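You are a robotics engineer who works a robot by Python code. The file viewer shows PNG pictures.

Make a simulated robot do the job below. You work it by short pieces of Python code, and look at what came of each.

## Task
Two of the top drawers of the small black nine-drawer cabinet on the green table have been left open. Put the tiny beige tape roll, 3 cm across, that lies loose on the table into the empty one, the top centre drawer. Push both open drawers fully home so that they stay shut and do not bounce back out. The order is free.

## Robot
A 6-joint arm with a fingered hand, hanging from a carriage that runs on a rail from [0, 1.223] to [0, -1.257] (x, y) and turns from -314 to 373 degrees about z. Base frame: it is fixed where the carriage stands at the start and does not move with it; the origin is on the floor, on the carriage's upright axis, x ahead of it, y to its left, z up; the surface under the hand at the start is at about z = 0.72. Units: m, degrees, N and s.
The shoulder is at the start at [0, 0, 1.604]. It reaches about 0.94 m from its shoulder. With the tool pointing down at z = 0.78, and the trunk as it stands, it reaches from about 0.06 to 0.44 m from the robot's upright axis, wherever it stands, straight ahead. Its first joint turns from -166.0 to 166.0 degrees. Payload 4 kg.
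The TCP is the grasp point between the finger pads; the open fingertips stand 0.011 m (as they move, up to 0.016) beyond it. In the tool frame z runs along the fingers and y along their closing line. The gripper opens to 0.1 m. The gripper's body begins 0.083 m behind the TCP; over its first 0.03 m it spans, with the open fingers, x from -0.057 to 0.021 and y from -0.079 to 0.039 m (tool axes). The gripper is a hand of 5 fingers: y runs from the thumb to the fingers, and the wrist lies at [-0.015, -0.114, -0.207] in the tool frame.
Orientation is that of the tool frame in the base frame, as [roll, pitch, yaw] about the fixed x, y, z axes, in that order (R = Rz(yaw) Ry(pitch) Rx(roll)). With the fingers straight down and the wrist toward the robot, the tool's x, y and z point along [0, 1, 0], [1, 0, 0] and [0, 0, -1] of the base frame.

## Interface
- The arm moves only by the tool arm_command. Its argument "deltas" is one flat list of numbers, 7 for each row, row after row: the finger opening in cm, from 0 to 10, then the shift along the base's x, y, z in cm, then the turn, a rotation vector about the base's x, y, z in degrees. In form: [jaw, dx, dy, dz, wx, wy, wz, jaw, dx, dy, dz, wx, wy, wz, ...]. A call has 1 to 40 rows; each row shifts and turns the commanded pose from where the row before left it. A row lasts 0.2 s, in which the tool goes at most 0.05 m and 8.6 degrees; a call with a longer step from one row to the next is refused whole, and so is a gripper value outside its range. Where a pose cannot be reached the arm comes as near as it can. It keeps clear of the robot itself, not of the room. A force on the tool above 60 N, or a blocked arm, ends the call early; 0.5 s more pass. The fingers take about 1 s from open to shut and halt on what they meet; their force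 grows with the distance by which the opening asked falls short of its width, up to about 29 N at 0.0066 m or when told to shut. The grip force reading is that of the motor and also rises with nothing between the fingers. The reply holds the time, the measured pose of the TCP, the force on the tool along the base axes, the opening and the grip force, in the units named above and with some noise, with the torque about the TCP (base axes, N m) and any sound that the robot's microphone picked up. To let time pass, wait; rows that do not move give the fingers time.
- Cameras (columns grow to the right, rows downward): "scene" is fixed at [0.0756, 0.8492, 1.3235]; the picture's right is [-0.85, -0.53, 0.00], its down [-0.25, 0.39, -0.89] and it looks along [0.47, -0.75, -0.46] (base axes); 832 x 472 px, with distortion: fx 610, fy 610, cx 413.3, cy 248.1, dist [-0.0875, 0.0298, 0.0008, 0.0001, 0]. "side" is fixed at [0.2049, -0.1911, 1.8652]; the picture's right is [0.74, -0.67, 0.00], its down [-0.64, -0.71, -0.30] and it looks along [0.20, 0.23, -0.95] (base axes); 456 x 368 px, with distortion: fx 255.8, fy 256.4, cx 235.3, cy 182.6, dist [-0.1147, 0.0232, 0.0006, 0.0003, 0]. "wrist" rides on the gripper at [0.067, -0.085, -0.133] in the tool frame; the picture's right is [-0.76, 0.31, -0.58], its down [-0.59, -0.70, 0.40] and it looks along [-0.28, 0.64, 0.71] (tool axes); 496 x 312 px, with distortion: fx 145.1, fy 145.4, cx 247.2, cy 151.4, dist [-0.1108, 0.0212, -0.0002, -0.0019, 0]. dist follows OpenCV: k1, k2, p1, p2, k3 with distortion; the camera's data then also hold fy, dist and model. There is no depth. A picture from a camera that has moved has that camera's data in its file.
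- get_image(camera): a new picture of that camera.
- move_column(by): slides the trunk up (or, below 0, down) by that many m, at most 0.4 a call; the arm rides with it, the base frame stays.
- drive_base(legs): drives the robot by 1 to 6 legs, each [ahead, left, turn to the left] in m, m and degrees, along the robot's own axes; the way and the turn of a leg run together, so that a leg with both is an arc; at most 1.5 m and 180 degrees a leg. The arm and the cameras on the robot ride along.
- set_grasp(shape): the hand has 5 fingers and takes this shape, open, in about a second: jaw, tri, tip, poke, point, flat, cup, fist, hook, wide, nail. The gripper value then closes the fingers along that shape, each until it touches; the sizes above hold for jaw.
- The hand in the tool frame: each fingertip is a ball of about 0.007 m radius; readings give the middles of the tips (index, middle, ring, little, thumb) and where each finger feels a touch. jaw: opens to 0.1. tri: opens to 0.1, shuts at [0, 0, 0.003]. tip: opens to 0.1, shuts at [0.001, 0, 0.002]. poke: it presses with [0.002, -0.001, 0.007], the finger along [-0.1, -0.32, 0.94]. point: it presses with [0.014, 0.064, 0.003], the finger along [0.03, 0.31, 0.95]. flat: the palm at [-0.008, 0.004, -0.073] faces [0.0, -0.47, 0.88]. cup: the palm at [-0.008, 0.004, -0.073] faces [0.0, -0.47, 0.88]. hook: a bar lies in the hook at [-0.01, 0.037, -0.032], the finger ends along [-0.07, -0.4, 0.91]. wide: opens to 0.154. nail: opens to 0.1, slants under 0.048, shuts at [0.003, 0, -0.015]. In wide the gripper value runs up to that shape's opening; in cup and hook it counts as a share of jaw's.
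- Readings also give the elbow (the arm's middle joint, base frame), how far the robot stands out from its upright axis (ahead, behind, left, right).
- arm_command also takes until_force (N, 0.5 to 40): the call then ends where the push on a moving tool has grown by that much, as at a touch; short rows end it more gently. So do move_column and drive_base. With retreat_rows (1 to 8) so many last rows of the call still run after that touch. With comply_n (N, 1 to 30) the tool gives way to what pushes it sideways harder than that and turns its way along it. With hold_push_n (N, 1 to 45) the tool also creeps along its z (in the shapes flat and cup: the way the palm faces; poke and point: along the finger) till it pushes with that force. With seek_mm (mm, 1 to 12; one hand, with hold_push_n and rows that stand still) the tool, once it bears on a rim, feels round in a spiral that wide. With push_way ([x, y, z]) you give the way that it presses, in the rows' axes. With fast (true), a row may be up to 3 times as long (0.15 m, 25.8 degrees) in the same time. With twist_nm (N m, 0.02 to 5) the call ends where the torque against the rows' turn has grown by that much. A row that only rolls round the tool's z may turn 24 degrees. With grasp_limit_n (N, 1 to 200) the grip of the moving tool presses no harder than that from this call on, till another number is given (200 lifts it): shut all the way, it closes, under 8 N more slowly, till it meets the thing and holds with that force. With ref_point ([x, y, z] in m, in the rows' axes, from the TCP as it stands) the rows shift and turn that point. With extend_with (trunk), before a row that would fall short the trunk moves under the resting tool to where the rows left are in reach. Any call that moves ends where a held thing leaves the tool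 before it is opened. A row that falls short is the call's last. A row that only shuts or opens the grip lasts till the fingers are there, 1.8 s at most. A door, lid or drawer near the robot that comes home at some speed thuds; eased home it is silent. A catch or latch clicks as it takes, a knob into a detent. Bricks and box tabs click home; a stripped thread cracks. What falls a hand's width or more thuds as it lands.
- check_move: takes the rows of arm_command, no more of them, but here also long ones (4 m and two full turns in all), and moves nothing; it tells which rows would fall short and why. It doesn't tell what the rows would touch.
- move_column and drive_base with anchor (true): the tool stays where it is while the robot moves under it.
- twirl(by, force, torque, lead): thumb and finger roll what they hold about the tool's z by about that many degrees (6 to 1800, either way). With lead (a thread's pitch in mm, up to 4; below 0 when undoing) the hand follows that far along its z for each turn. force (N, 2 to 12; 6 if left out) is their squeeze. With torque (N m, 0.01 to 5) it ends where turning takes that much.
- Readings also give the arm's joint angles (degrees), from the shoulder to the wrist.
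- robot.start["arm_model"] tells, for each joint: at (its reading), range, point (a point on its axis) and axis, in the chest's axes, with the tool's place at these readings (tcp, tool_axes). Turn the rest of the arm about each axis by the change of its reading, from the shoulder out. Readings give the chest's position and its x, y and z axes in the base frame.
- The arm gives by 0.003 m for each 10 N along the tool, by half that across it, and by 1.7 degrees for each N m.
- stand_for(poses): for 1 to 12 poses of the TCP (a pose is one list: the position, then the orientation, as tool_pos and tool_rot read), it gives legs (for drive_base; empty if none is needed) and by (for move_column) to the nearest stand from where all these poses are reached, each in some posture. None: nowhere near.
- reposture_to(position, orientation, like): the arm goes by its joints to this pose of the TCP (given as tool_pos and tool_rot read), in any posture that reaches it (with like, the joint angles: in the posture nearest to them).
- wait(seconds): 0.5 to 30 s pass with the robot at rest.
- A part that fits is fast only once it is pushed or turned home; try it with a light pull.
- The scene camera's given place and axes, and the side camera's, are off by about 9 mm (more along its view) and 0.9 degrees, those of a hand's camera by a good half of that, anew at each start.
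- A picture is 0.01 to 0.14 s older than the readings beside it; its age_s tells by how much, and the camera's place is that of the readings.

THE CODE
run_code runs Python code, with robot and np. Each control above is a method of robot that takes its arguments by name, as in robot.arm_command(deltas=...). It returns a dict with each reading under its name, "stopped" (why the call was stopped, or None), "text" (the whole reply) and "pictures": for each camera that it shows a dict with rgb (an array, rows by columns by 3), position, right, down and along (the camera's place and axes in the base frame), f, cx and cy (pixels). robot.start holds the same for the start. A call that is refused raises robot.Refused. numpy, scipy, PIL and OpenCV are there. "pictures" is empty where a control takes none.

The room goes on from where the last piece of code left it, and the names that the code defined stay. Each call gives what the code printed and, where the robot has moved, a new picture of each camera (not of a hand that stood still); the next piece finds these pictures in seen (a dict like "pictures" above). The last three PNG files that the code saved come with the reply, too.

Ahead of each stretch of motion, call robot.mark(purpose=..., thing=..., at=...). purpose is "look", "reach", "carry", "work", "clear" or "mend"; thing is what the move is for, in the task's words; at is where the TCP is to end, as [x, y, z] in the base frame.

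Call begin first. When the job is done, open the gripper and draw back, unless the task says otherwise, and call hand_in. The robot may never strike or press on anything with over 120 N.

Request:
begin()

```text
The code runs in /workdir/runs/start0.
t: 0.0
tool_pos: [0.3666, 0.4135, 1.0948]
tool_rot: [180.0, 0.0, 90.1]
contact_force: [1.1, 0.2, -0.2]
wrist_torque: [0.03, -0.01, 0.01]
finger_gap: 0.0998
grasp_force: 0.2
shape: jaw
fingertips: [[0.0048, 0.0552, -0.0002], [-0.0112, 0.0569, 0.004], [-0.0277, 0.057, 0.0002], [-0.0428, 0.0531, -0.0215], [0.0001, -0.0582, 0.0029]]
joint angles: [-67.0, 26.9, 0.0, 73.8, 81.5, -55.9, -17.8]
elbow: [0.0789, 0.1846, 1.2902]
trunk travel left (down, up): [-0.557, 0.043]
robot x, y, heading: [-0.0034, -0.0009, -0.2]
stands out: [0.438, 0.094, 0.498, 0.095]
chest position: [-0.0007, -0.0011, 1.6034]
chest axes: [[1.0, 0.0, 0.0], [0.0, 1.0, 0.0], [0.0, 0.0, 1.0]]
at 0 s; pictures: scene, wrist, side
```

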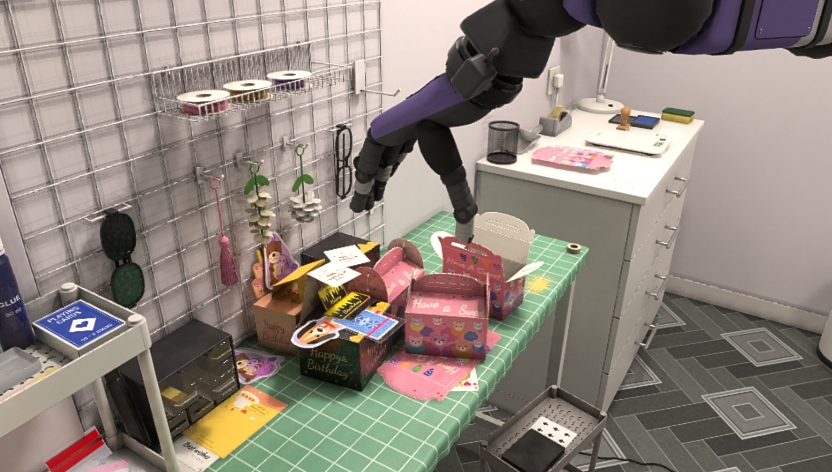

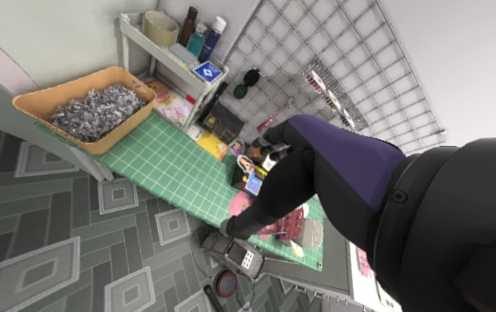

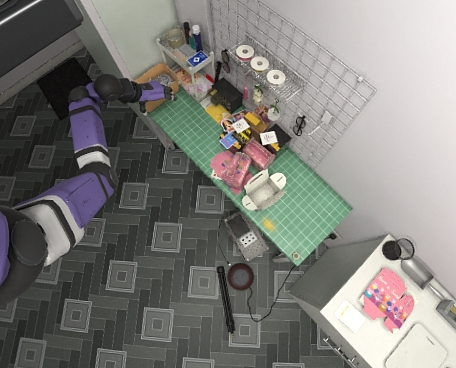

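```python
import cv2, json
from PIL import Image
print({k:v for k,v in robot.start.items() if k!='pictures'})
P0=robot.start['pictures']
for k,p in P0.items():
    print(k,{a:b for a,b in p.items() if a!='rgb'})
def crop(p,box,s,name):
    im=p['rgb'] if isinstance(p,dict) else p
    x0,y0,x1,y1=box
    c=cv2.resize(np.ascontiguousarray(im[y0:y1,x0:x1]),None,fx=s,fy=s,interpolation=cv2.INTER_CUBIC)
    Image.fromarray(c).save(name)
crop(P0['scene'],(90,300,300,472),5,'a.png')
crop(P0['scene'],(500,200,620,320),7,'b.png')
crop(P0['side'],(130,20,370,290),4,'c.png')
```

```text
{'stopped': None, 'text': 't: 0.0\ntool_pos: [0.3666, 0.4135, 1.0948]\ntool_rot: [180.0, 0.0, 90.1]\ncontact_force: [1.1, 0.2, -0.2]\nwrist_torque: [0.03, -0.01, 0.01]\nfinger_gap: 0.0998\ngrasp_force: 0.2\nshape: jaw\nfingertips: [[0.0048, 0.0552, -0.0002], [-0.0112, 0.0569, 0.004], [-0.0277, 0.057, 0.0002], [-0.0428, 0.0531, -0.0215], [0.0001, -0.0582, 0.0029]]\njoint angles: [-67.0, 26.9, 0.0, 73.8, 81.5, -55.9, -17.8]\nelbow: [0.0789, 0.1846, 1.2902]\ntrunk travel left (down, up): [-0.557, 0.043]\nrobot x, y, heading: [-0.0034, -0.0009, -0.2]\nstands out: [0.438, 0.094, 0.498, 0.095]\nchest position: [-0.0007, -0.0011, 1.6034]\nchest axes: [[1.0, 0.0, 0.0], [0.0, 1.0, 0.0], [0.0, 0.0, 1.0]]', 't': 0.0, 'tool_pos': [0.3666, 0.4135, 1.0948], 'tool_rot': [180.0, 0.0, 90.1], 'contact_force': [1.1, 0.2, -0.2], 'wrist_torque': [0.03, -0.01, 0.01], 'finger_gap': 0.0998, 'grasp_force': 0.2, 'shape': 'jaw', 'fingertips': [[0.0048, 0.0552, -0.0002], [-0.0112, 0.0569, 0.004], [-0.0277, 0.057, 0.0002], [-0.0428, 0.0531, -0.0215], [0.0001, -0.0582, 0.0029]], 'joint angles': [-67.0, 26.9, 0.0, 73.8, 81.5, -55.9, -17.8], 'elbow': [0.0789, 0.1846, 1.2902], 'trunk travel left (down, up)': [-0.557, 0.043], 'robot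 x, y, heading': [-0.0034, -0.0009, -0.2], 'stands out': [0.438, 0.094, 0.498, 0.095], 'chest position': [-0.0007, -0.0011, 1.6034], 'chest axes': [[1.0, 0.0, 0.0], [0.0, 1.0, 0.0], [0.0, 0.0, 1.0]], 'arm_model': {'at': [-66.99, 26.94, 0.0, 73.8, 81.54, -55.95, -17.83], 'range': [[-164.0, 164.0], [-66.0, 124.0], [0.0, 0.0], [2.0, 147.0], [-84.0, 84.0], [-115.0, 115.0], [-172.0, 172.0]], 'point': [[0.0, 0.0, 0.1028], [0.0, 0.0, 0.0], [0.0197, 0.0464, -0.0992], [0.0788, 0.1855, -0.3139], [0.1774, 0.4178, -0.3042], [0.253, 0.398, -0.3021], [0.2951, 0.398, -0.358]], 'axis': [[0.0, 0.0, -1.0], [0.9204, -0.3909, 0.0], [0.0, 0.0, 0.0], [0.9204, -0.3909, 0.0], [0.0728, 0.1715, -0.9825], [-0.2445, -0.952, -0.1843], [0.6018, 0.0, -0.7987]], 'slides': [False, False, False, False, False, False, False], 'tcp': [0.3672, 0.413, -0.509], 'tool_axes': [[0.0, 1.0, 0.0001], [1.0, 0.0, -0.0001], [-0.0001, 0.0001, -1.0]]}}
scene {'position': array([0.0756, 0.8492, 1.3235]), 'right': array([-0.8458, -0.5335,  0.    ]), 'down': array([-0.2458,  0.3896, -0.8876]), 'along': array([ 0.4735, -0.7507, -0.4607]), 'f': 610.0, 'cx': 413.3, 'cy': 248.1, 'fy': 610.0, 'dist': array([-0.0875,  0.0298,  0.0008,  0.0001,  0.    ]), 'model': 'radial', 'age_s': 0.099}
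wrist {'position': array([0.2826, 0.481 , 1.2282]), 'right': array([ 0.3083, -0.7565,  0.5768]), 'down': array([-0.7022, -0.5901, -0.3985]), 'along': array([ 0.6418, -0.2822, -0.713 ]), 'f': 145.1, 'cx': 247.2, 'cy': 151.4, 'fy': 145.4, 'dist': array([-0.1108,  0.0212, -0.0002, -0.0019,  0.    ]), 'model': 'radial', 'age_s': 0.041}
side {'position': array([ 0.2049, -0.1911,  1.8652]), 'right': array([ 0.7408, -0.6717,  0.    ]), 'down': array([-0.6398, -0.7056, -0.3046]), 'along': array([ 0.2046,  0.2256, -0.9525]), 'f': 255.8, 'cx': 235.3, 'cy': 182.6, 'fy': 256.4, 'dist': array([-0.1147,  0.0232,  0.0006,  0.0003,  0.    ]), 'model': 'radial', 'age_s': 0.07}
at 0 s; pictures: a.png, b.png, c.png
```

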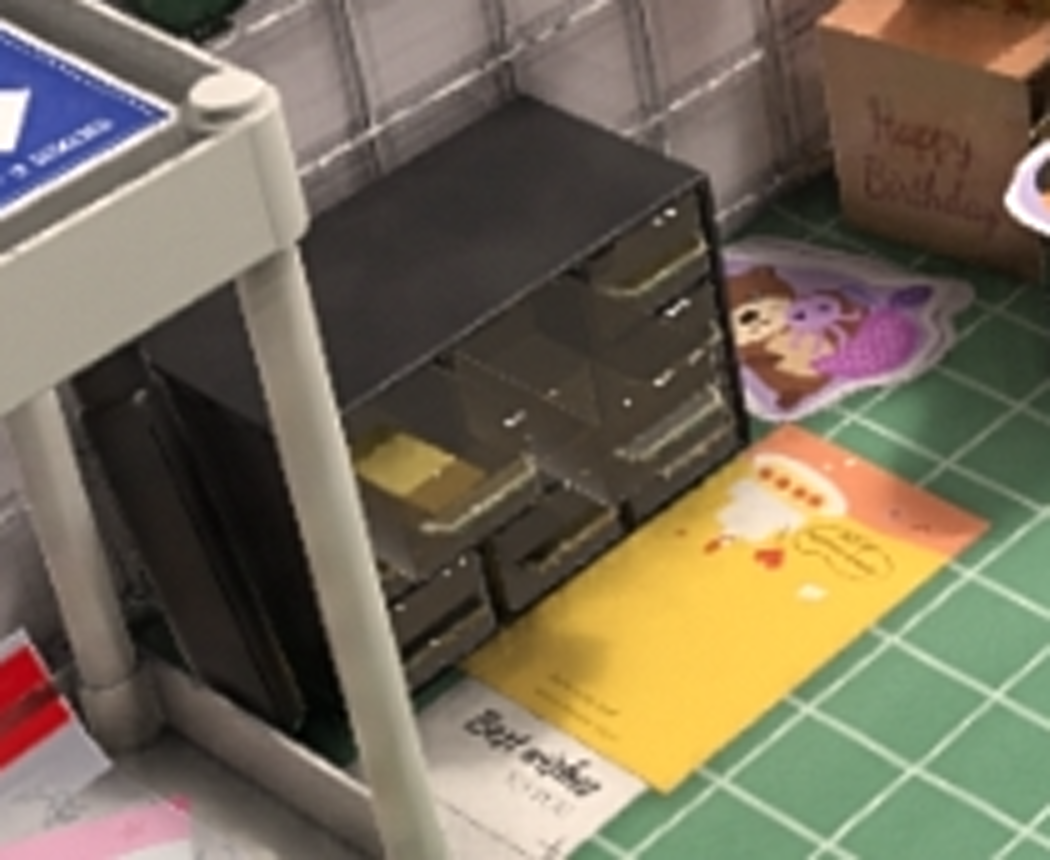

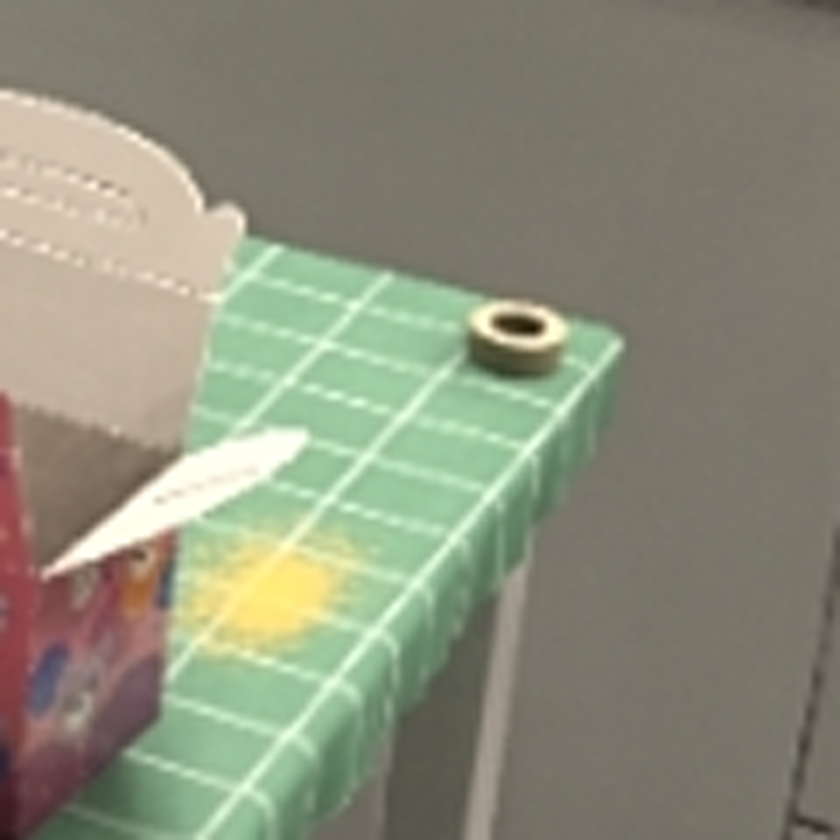

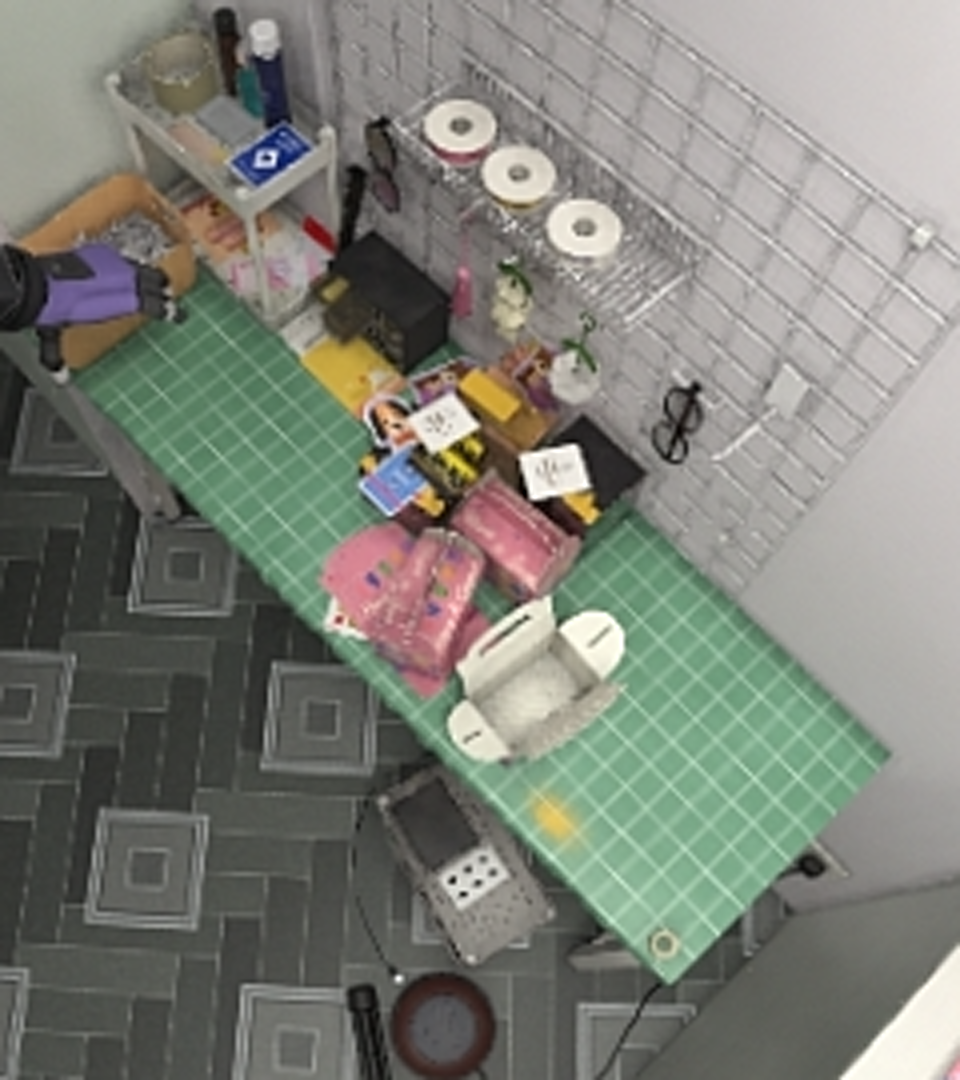

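```python
from scipy.spatial.transform import Rotation as Rot
def K(p): return np.array([[p['f'],0,p['cx']],[0,p.get('fy',p['f']),p['cy']],[0,0,1.]])
def Rc(p):
    R=np.array([p['right'],p['down'],p['along']],float)
    U,S,V=np.linalg.svd(R); return U@V
def ray(p,u,v):
    n=cv2.undistortPointsIter(np.array([[[u,v]]],float),K(p),np.array(p['dist'],float),None,None,(3,100,1e-10))[0,0]
    d=Rc(p).T@np.array([n[0],n[1],1]); return d/np.linalg.norm(d)
def onz(p,u,v,z):
    d=ray(p,u,v); o=np.array(p['position']); return o+d*(z-o[2])/d[2]
def proj(p,X):
    X=np.atleast_2d(X).astype(float); Xc=(X-np.array(p['position']))@Rc(p).T
    return cv2.projectPoints(Xc,np.zeros(3),np.zeros(3),K(p),np.array(p['dist'],float))[0][:,0]
def tri(obs):
    A=np.zeros((3,3));b=np.zeros(3)
    for p,u,v in obs:
        d=ray(p,u,v);M=np.eye(3)-np.outer(d,d);A+=M;b+=M@np.array(p['position'])
    X=np.linalg.solve(A,b)
    return X,[np.round(proj(p,X)[0]-[u,v],1) for p,u,v in obs]
def getavg(cam,n=8):
    ims=[]
    for i in range(n):
        r=robot.get_image(camera=cam)
        p=r['pictures'][cam] if 'pictures' in r else r
        ims.append(p['rgb'].astype(float))
    q=dict(p); q['rgbf']=np.mean(ims,0); q['rgb']=np.clip(q['rgbf']+.5,0,255).astype(np.uint8); return q
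S0=getavg('scene',10); D0=getavg('side',10); W0=getavg('wrist',10)
def crop(p,box,s,name,gamma=1.0,pts=None,grid=None):
    im=p.get('rgbf',p['rgb']).astype(np.float32)
    x0,y0,x1,y1=box
    c=cv2.resize(np.ascontiguousarray(im[y0:y1,x0:x1]),None,fx=s,fy=s,interpolation=cv2.INTER_CUBIC)
    c=np.ascontiguousarray((255*np.clip(c/255,0,1)**gamma).astype(np.uint8))
    f=lambda u,v:(int(round((u-x0+.5)*s-.5)),int(round((v-y0+.5)*s-.5)))
    if grid:
        for u in range((x0//grid+1)*grid,x1,grid):
            a=f(u,y0)[0]; cv2.line(c,(a,0),(a,10),(255,0,0),1); cv2.putText(c,str(u),(a-12,24),0,.42,(255,0,0),1)
        for v in range((y0//grid+1)*grid,y1,grid):
            a=f(x0,v)[1]; cv2.line(c,(0,a),(10,a),(255,0,0),1); cv2.putText(c,str(v),(12,a+4),0,.42,(255,0,0),1)
    if pts is not None:
        for q in pts:
            q=np.atleast_2d(q)
            if len(q)==1: cv2.circle(c,f(*q[0]),3,(255,0,0),1)
            else:
                for i in range(len(q)-1): cv2.line(c,f(*q[i]),f(*q[i+1]),(0,255,255),1)
    Image.fromarray(c).save(name)
crop(S0,(130,310,260,460),8,'a.png',.55,grid=10)
crop(D0,(195,65,255,130),16,'b.png',.55,grid=10)
crop(W0,(180,85,270,165),12,'c.png',.55,grid=10)
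print(tri([(S0,573.4,245.8),(D0,295.7,255.4)]))
```

```text
(array([ 0.41801868, -0.34598801,  0.71193048]), [array([-2.7, -0.8]), array([-0.8,  1.2])])
at 0 s; pictures: a.png, b.png, c.png
```

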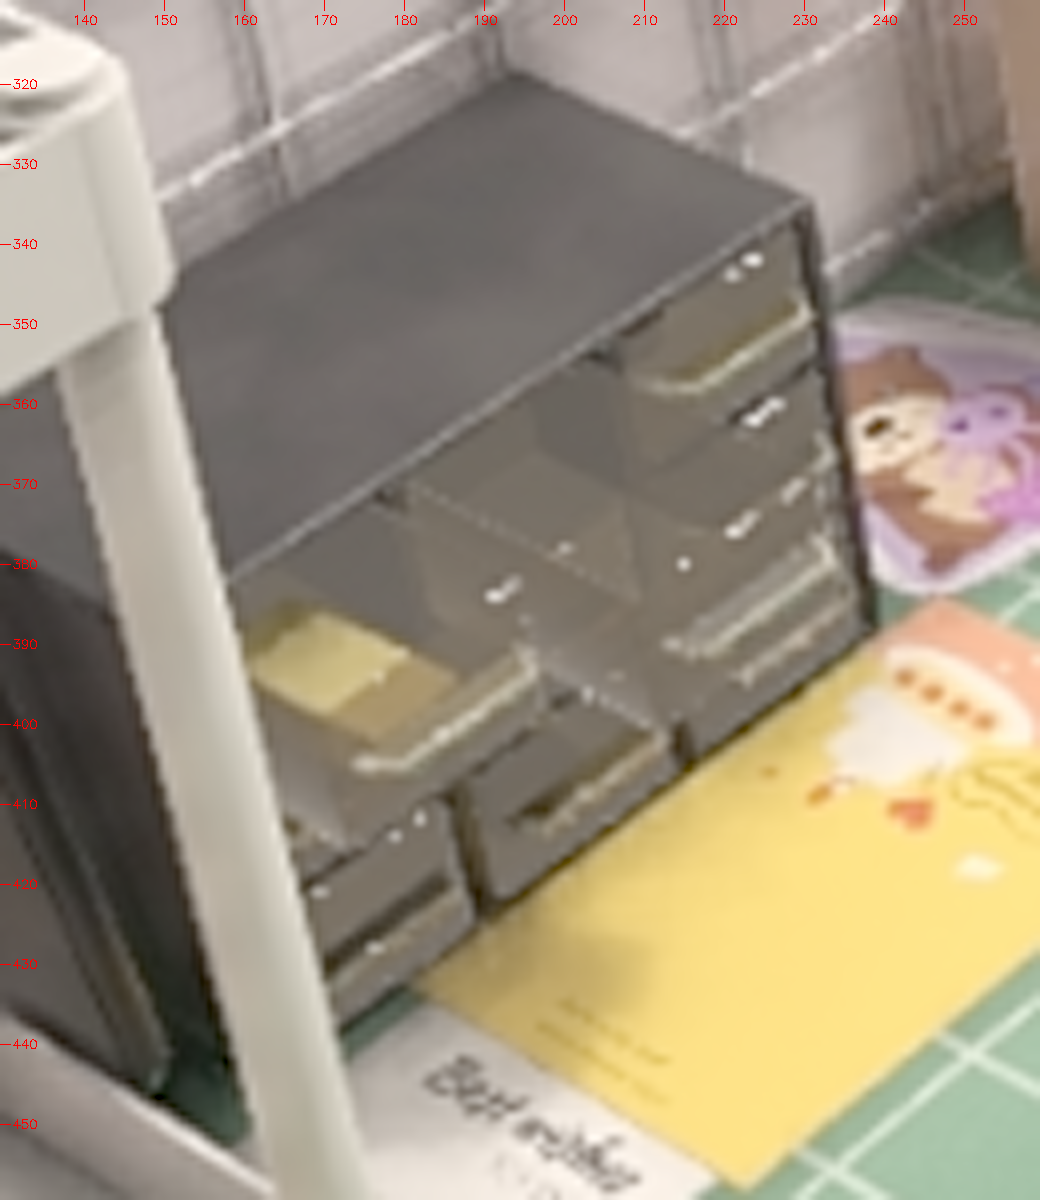

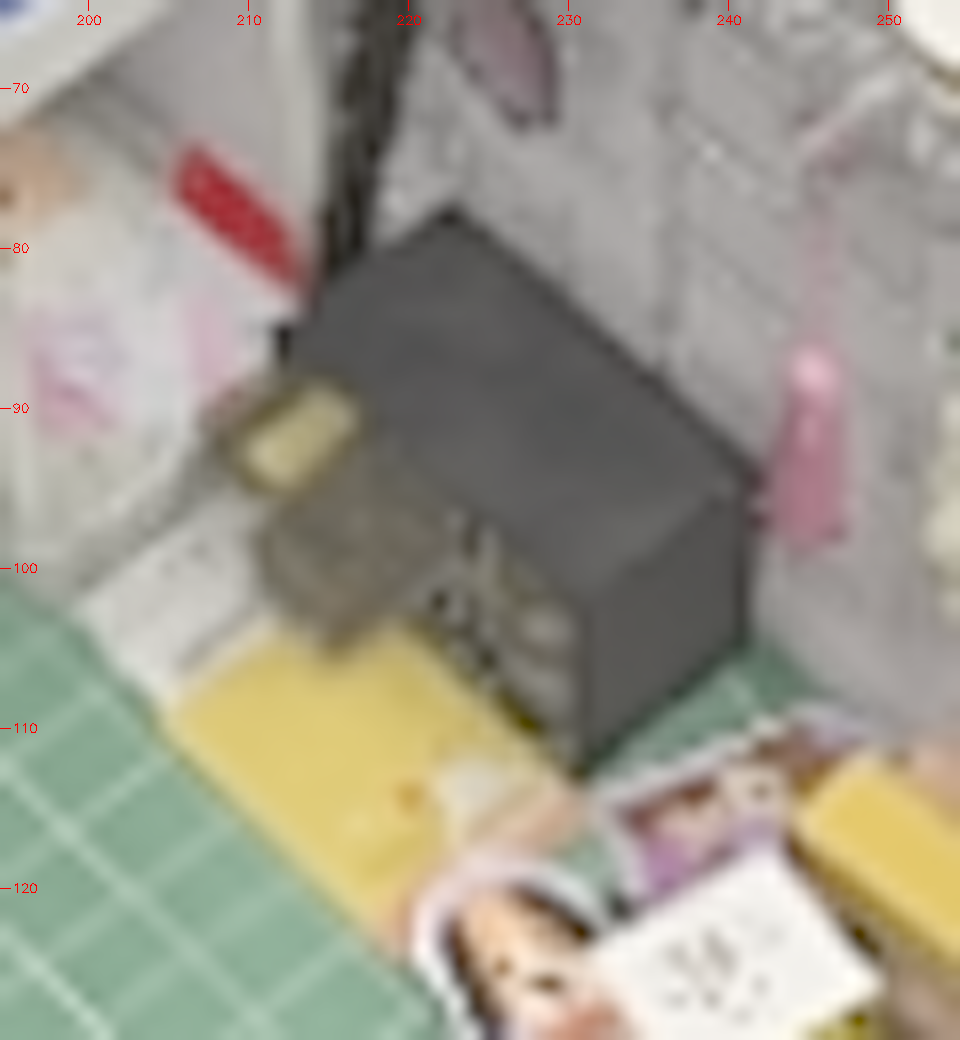

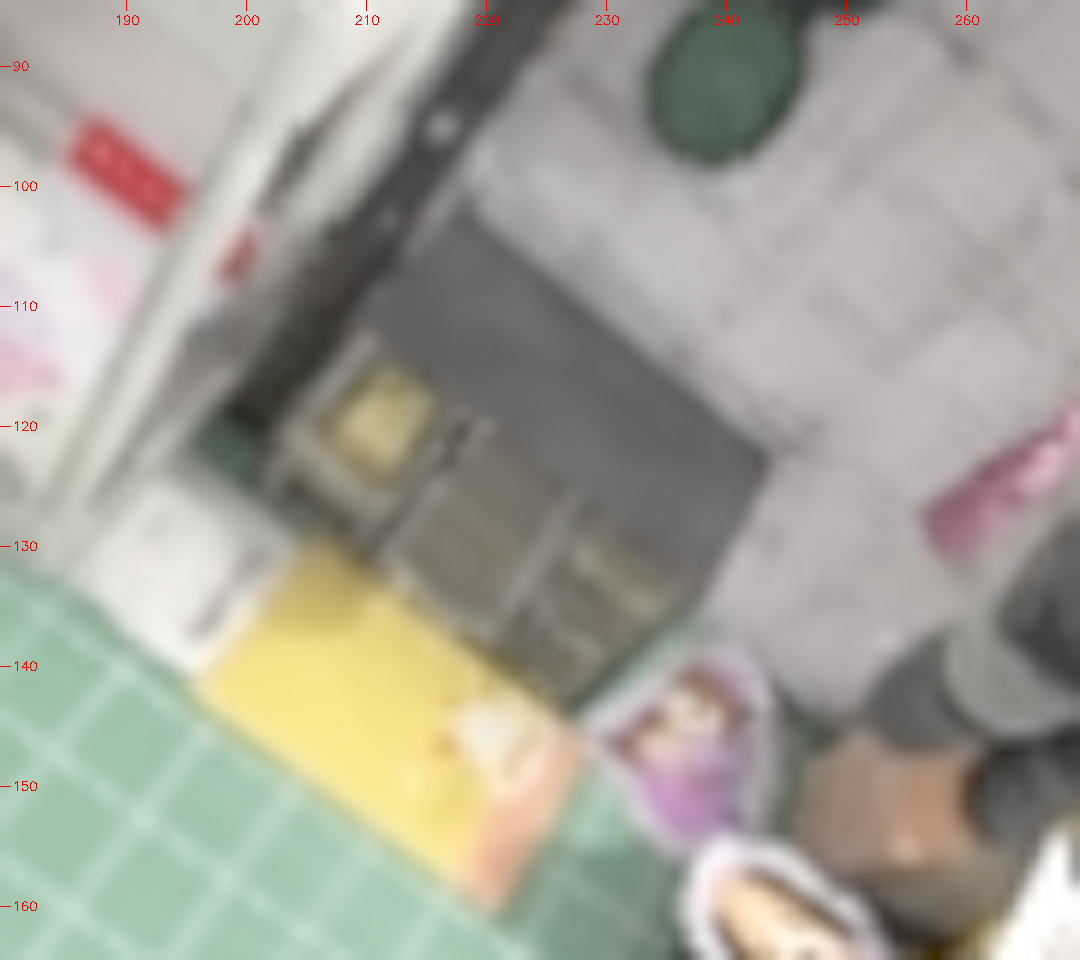

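```python
print('top front right',tri([(S0,230.5,334.5),(D0,231,101.7),(W0,238.3,134)]))
print('top back right',tri([(S0,194.5,318.5),(D0,242.3,94.5),(W0,243.8,123)]))
print('bottom front right',tri([(S0,239,388),(D0,231,113),(W0,226.5,143.7)]))
print('top back left',tri([(D0,222.7,77),(W0,218.3,101)]))
print('yellow card near corner',tri([(S0,222.5,458.3),(D0,204.5,109.3),(W0,195.5,141.7)]))
def ortho(p,z,xr,yr,res=0.001):
    xs=np.arange(xr[1],xr[0],-res); ys=np.arange(yr[1],yr[0],-res)
    Y,X=np.meshgrid(ys,xs)
    pts=np.stack([X.ravel(),Y.ravel(),np.full(X.size,z)],1)
    uv=proj(p,pts).reshape(X.shape+(2,)).astype(np.float32)
    im=cv2.remap(p['rgb'],uv[...,0],uv[...,1],cv2.INTER_CUBIC)
    for x in np.arange(np.ceil(xr[0]*10)/10,xr[1],.1):
        r=int((xr[1]-x)/res); cv2.line(im,(0,r),(15,r),(255,0,0),1); cv2.putText(im,'%.1f'%x,(16,r+4),0,.45,(255,0,0),1)
    for y in np.arange(np.ceil(yr[0]*10)/10,yr[1],.1):
        c=int((yr[1]-y)/res); cv2.line(im,(c,0),(c,15),(255,0,0),1); cv2.putText(im,'%.1f'%y,(c-10,28),0,.45,(255,0,0),1)
    return im
for n,p in zip('abc',(S0,D0,W0)):
    Image.fromarray(ortho(p,.715,(.25,1.0),(-.5,.95))).save(n+'.png')
```

```text
top front right (array([0.69412882, 0.38055014, 0.80966345]), [array([-4.4, -3.1]), array([-0.1, -0.1]), array([-0.6,  1.9])])
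top back right (array([0.7700534 , 0.38059671, 0.80740233]), [array([-2.6, -1.6]), array([-0. , -1.2]), array([-0.3,  2.3])])
bottom front right (array([0.69474973, 0.38263396, 0.7103372 ]), [array([-4.7, -2.9]), array([ 0. , -0.4]), array([-0.6,  2.2])])
top back left (array([0.76542338, 0.52302728, 0.8179253 ]), [array([-0.1, -1.5]), array([-0.1,  1.9])])
yellow card near corner (array([0.60770185, 0.49531971, 0.70859959]), [array([-4.6, -2.8]), array([ 0.1, -0.5]), array([-0.7,  2.3])])
at 0 s; pictures: a.png, b.png, c.png
```

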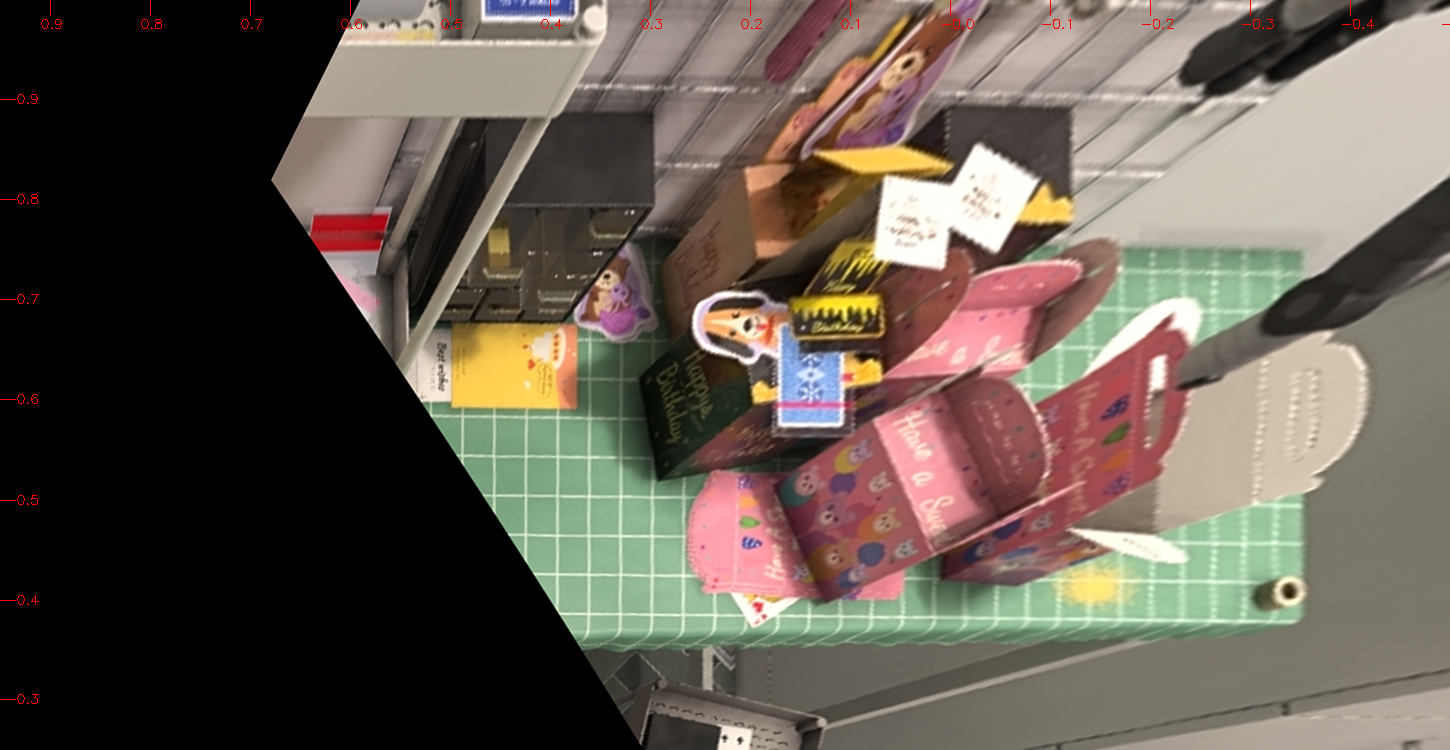

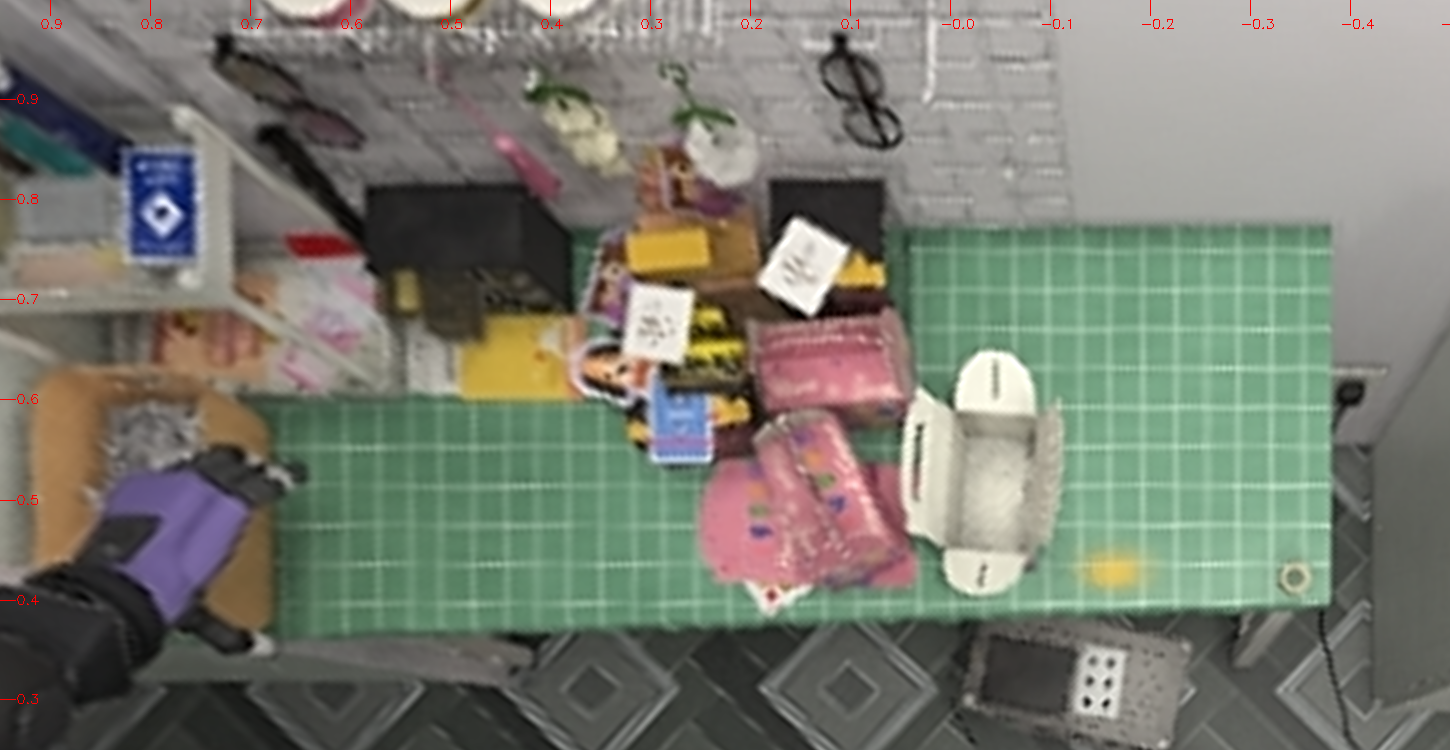

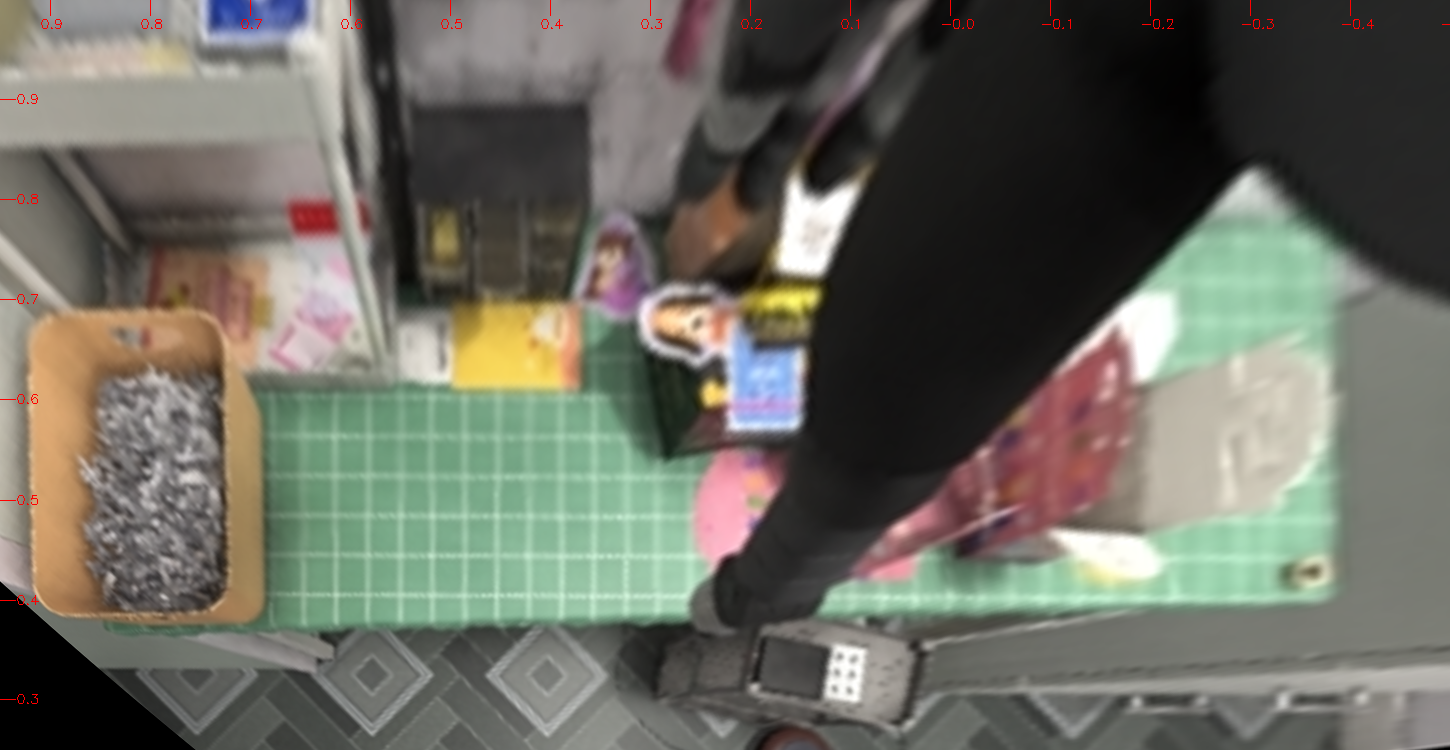

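```python
def TR(r): return np.array(r['tool_pos']),Rot.from_euler('xyz',r['tool_rot'],degrees=True).as_matrix()
def tips(r):
    t,R=TR(r); return np.array(r['fingertips'])@R.T+t
T=tips(robot.start); print(T)
crop(S0,(335,150,495,260),7,'a.png',.55,pts=list(proj(S0,T)),grid=10)
crop(D0,(125,70,185,125),16,'b.png',.55,pts=list(proj(D0,T)),grid=10)
crop(W0,(200,100,330,260),7,'c.png',.55,pts=list(proj(W0,T)),grid=10)
print(proj(S0,T),proj(D0,T),proj(W0,T))
```

```text
[[0.42179154 0.41839633 1.095     ]
 [0.42351946 0.40239933 1.0908    ]
 [0.42364826 0.38589953 1.0946    ]
 [0.41977462 0.37079274 1.1163    ]
 [0.30839991 0.41349842 1.0919    ]]
[[348.5884795  196.59451836]
 [357.24103213 194.8974037 ]
 [366.77970374 186.13023045]
 [377.94661211 162.28234411]
 [453.13116649 224.09838492]] [[167.43732114  91.20758497]
 [170.65523686  94.25475777]
 [173.13567893  96.30687707]
 [173.45604053  95.74263245]
 [143.3764478  110.66179328]] [[256.84013331 145.8500779 ]
 [263.45728366 152.90418272]
 [273.24703873 158.41998805]
 [291.21297855 161.0023344 ]
 [226.44711016 231.65377032]]
at 0 s; pictures: a.png, b.png, c.png
```

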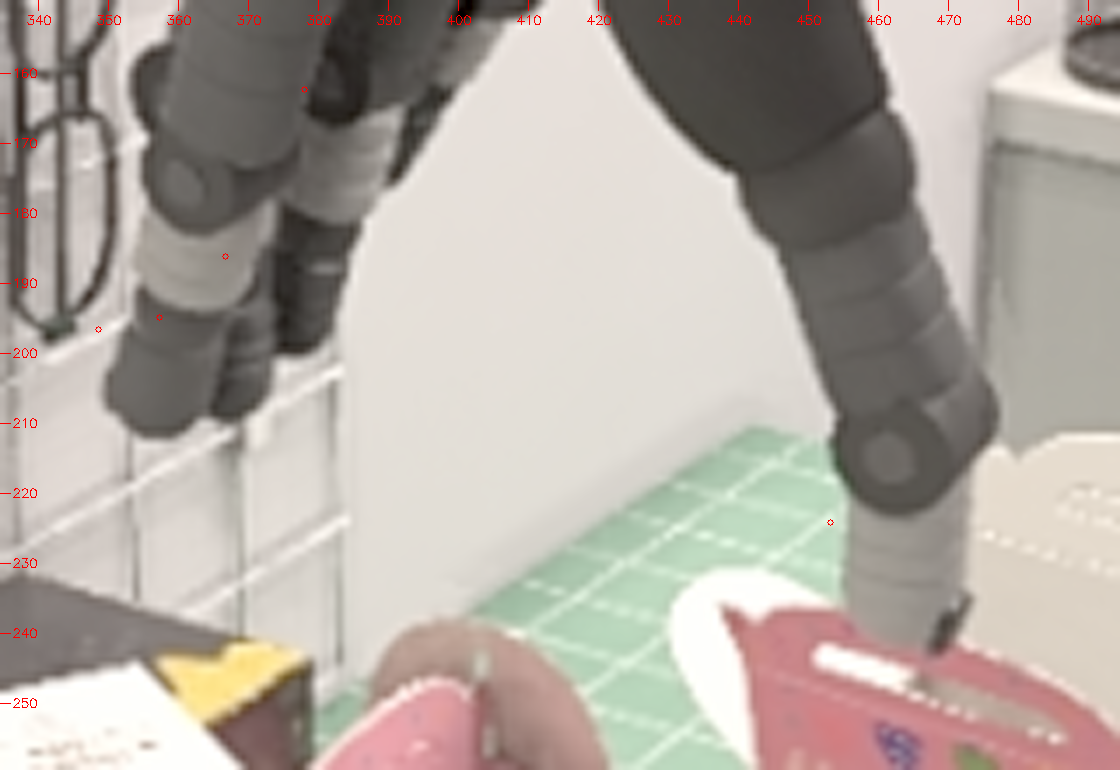

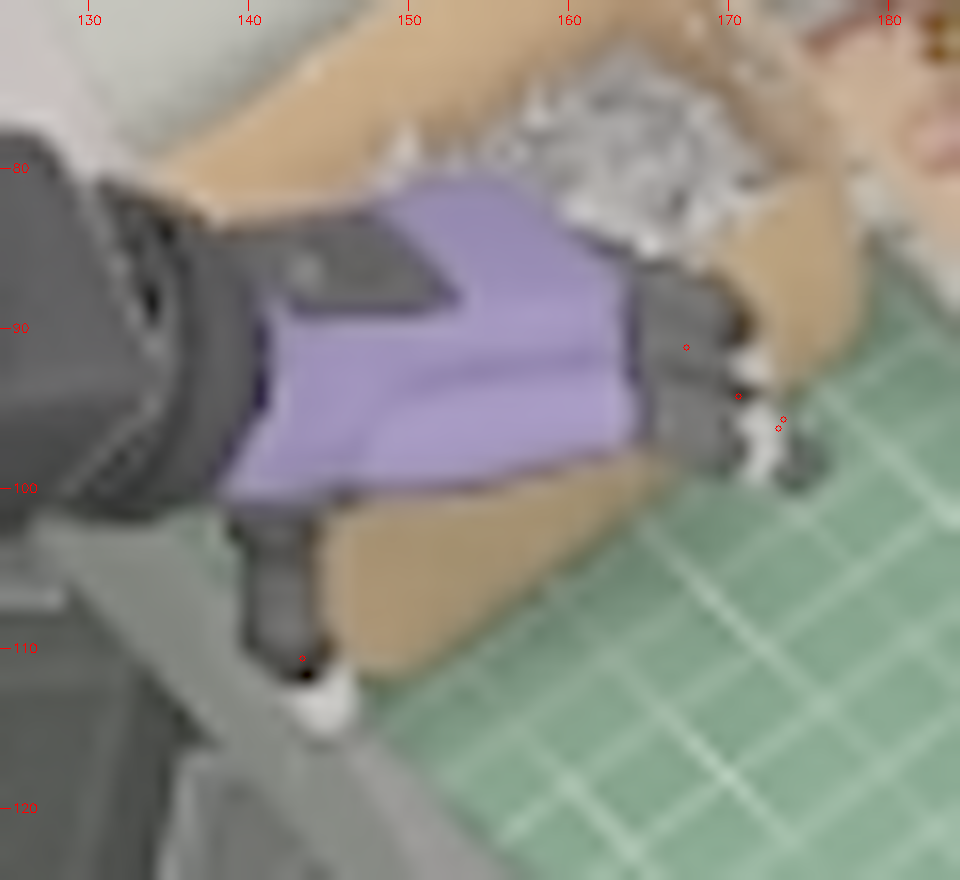

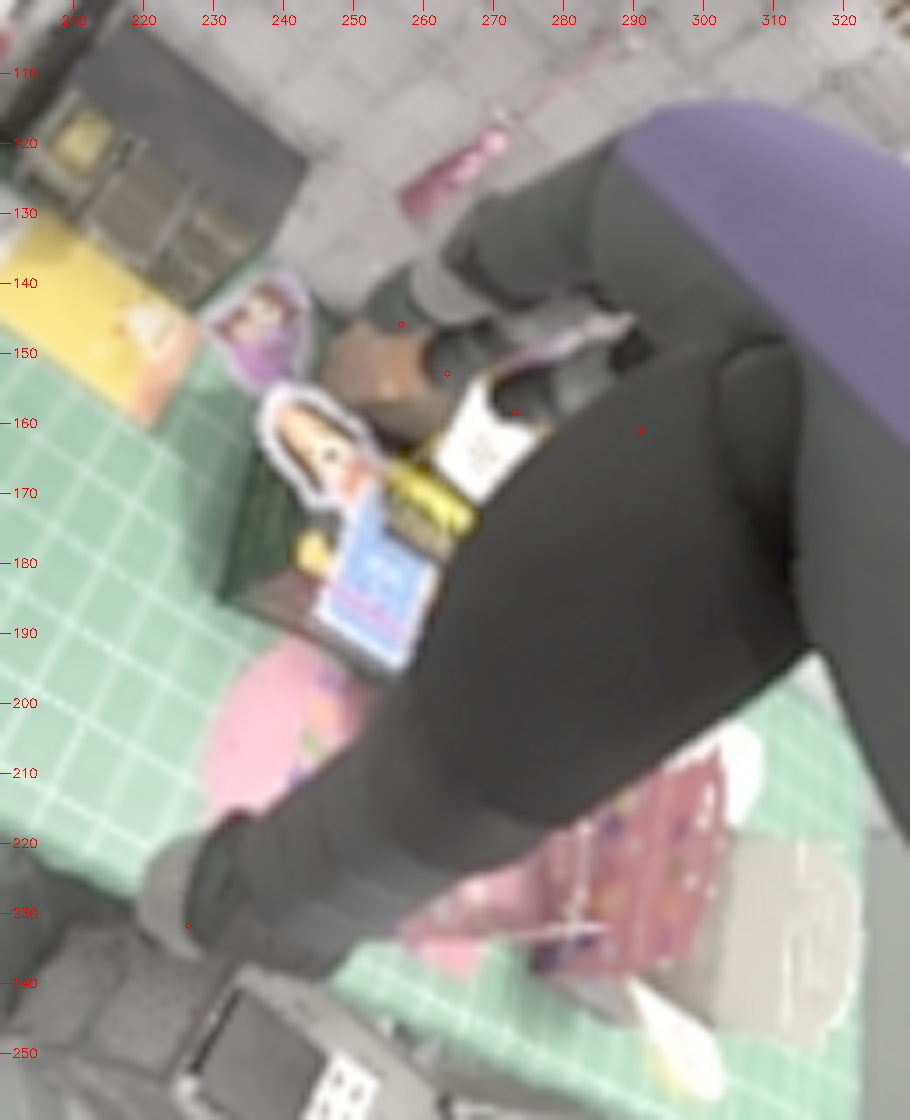

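```python
from scipy.optimize import least_squares
def adj(p,d,tool=None):
    # d: 3 shift (camera axes, m), 3 rot (camera axes, rad)
    q=dict(p); R=Rc(p); q['position']=np.array(p['position'])+R.T@d[:3]
    R2=Rot.from_rotvec(d[3:6]).as_matrix()@R
    q['right'],q['down'],q['along']=R2; return q
feat={'tfr':[('S',230.5,334.5),('D',231,101.7),('W',238.3,134)],
'tbr':[('S',194.5,318.5),('D',242.3,94.5),('W',243.8,123)],
'bfr':[('S',239,388),('D',231,113),('W',226.5,143.7)],
'card':[('S',222.5,458.3),('D',204.5,109.3),('W',195.5,141.7)],
'roll':[('S',573.4,245.8),('D',295.7,255.4)]}
anch=[('S',T[0],357.7,204),('S',T[1],366.5,202.3),('S',T[2],375.7,193),('S',T[4],463.3,234.5),
('D',T[4],144.8,113.3),('D',T[2],174.5,98.5),('W',T[0],257.5,143),('W',T[1],264.7,150.3),('W',T[2],274,155.5),('W',T[4],225.8,228.5)]
base={'S':S0,'D':D0,'W':W0}
def cams(x): return {k:adj(base[k],x[6*i:6*i+6]) for i,k in enumerate('SDW')}
prior=np.array([.006,.006,.009,.011,.011,.011]*2+[.003,.003,.005,.006,.006,.006])
def res(x):
    c=cams(x); r=list(x[:18]/prior)
    for i,(n,o) in enumerate(feat.items()):
        X=x[18+3*i:21+3*i]
        for k,u,v in o: r+=list((proj(c[k],X)[0]-[u,v])/.6)
    for k,X,u,v in anch: r+=list((proj(c[k],X)[0]-[u,v])/1.)
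    return np.array(r)
x0=np.r_[np.zeros(18),np.concatenate([tri([(base[k],u,v) for k,u,v in o])[0] for o in feat.values()])]
s=least_squares(res,x0); xc=s.x
np.set_printoptions(precision=4,suppress=True,linewidth=150)
print(xc[:18].reshape(3,6)); print(xc[18:].reshape(-1,3)); print(np.round(s.fun,1))
C=cams(xc)
for n,k in zip('abc','SDW'):
    Image.fromarray(ortho(C[k],xc[18+3*3+2],(.3,.85),(-.45,.75))).save(n+'.png')
```

```text
[[-0.0057 -0.0072  0.0055 -0.0019  0.0057  0.006 ]
 [-0.0007 -0.0032 -0.0032 -0.0038  0.0023  0.0021]
 [ 0.      0.0034  0.0011  0.0017  0.0032  0.002 ]]
[[ 0.6916  0.3843  0.817 ]
 [ 0.7691  0.3851  0.8157]
 [ 0.6911  0.3862  0.7198]
 [ 0.6044  0.4973  0.7194]
 [ 0.4257 -0.3367  0.7249]]
[-0.9 -1.2  0.6 -0.2  0.5  0.5 -0.1 -0.5 -0.4 -0.3  0.2  0.2  0.   1.1  0.2  0.3  0.5  0.3 -0.1 -0.1 -0.2  1.1 -0.1 -0.4  0.5  0.5  0.2 -1.4  0.6
 -0.5 -0.3 -0.2 -0.2  0.5 -0.2  0.6 -0.1 -0.2  0.2  0.4 -0.5  0.2  0.1  0.   0.1 -0.1 -0.1  0.3 -0.3  0.2  0.1  0.6  0.2 -1.1 -0.1 -0.7 -0.1 -0.1
 -0.1  0.1 -0.7  0.  -0.2  0.4  0.7  0. ]
at 0 s; pictures: a.png, b.png, c.png
```

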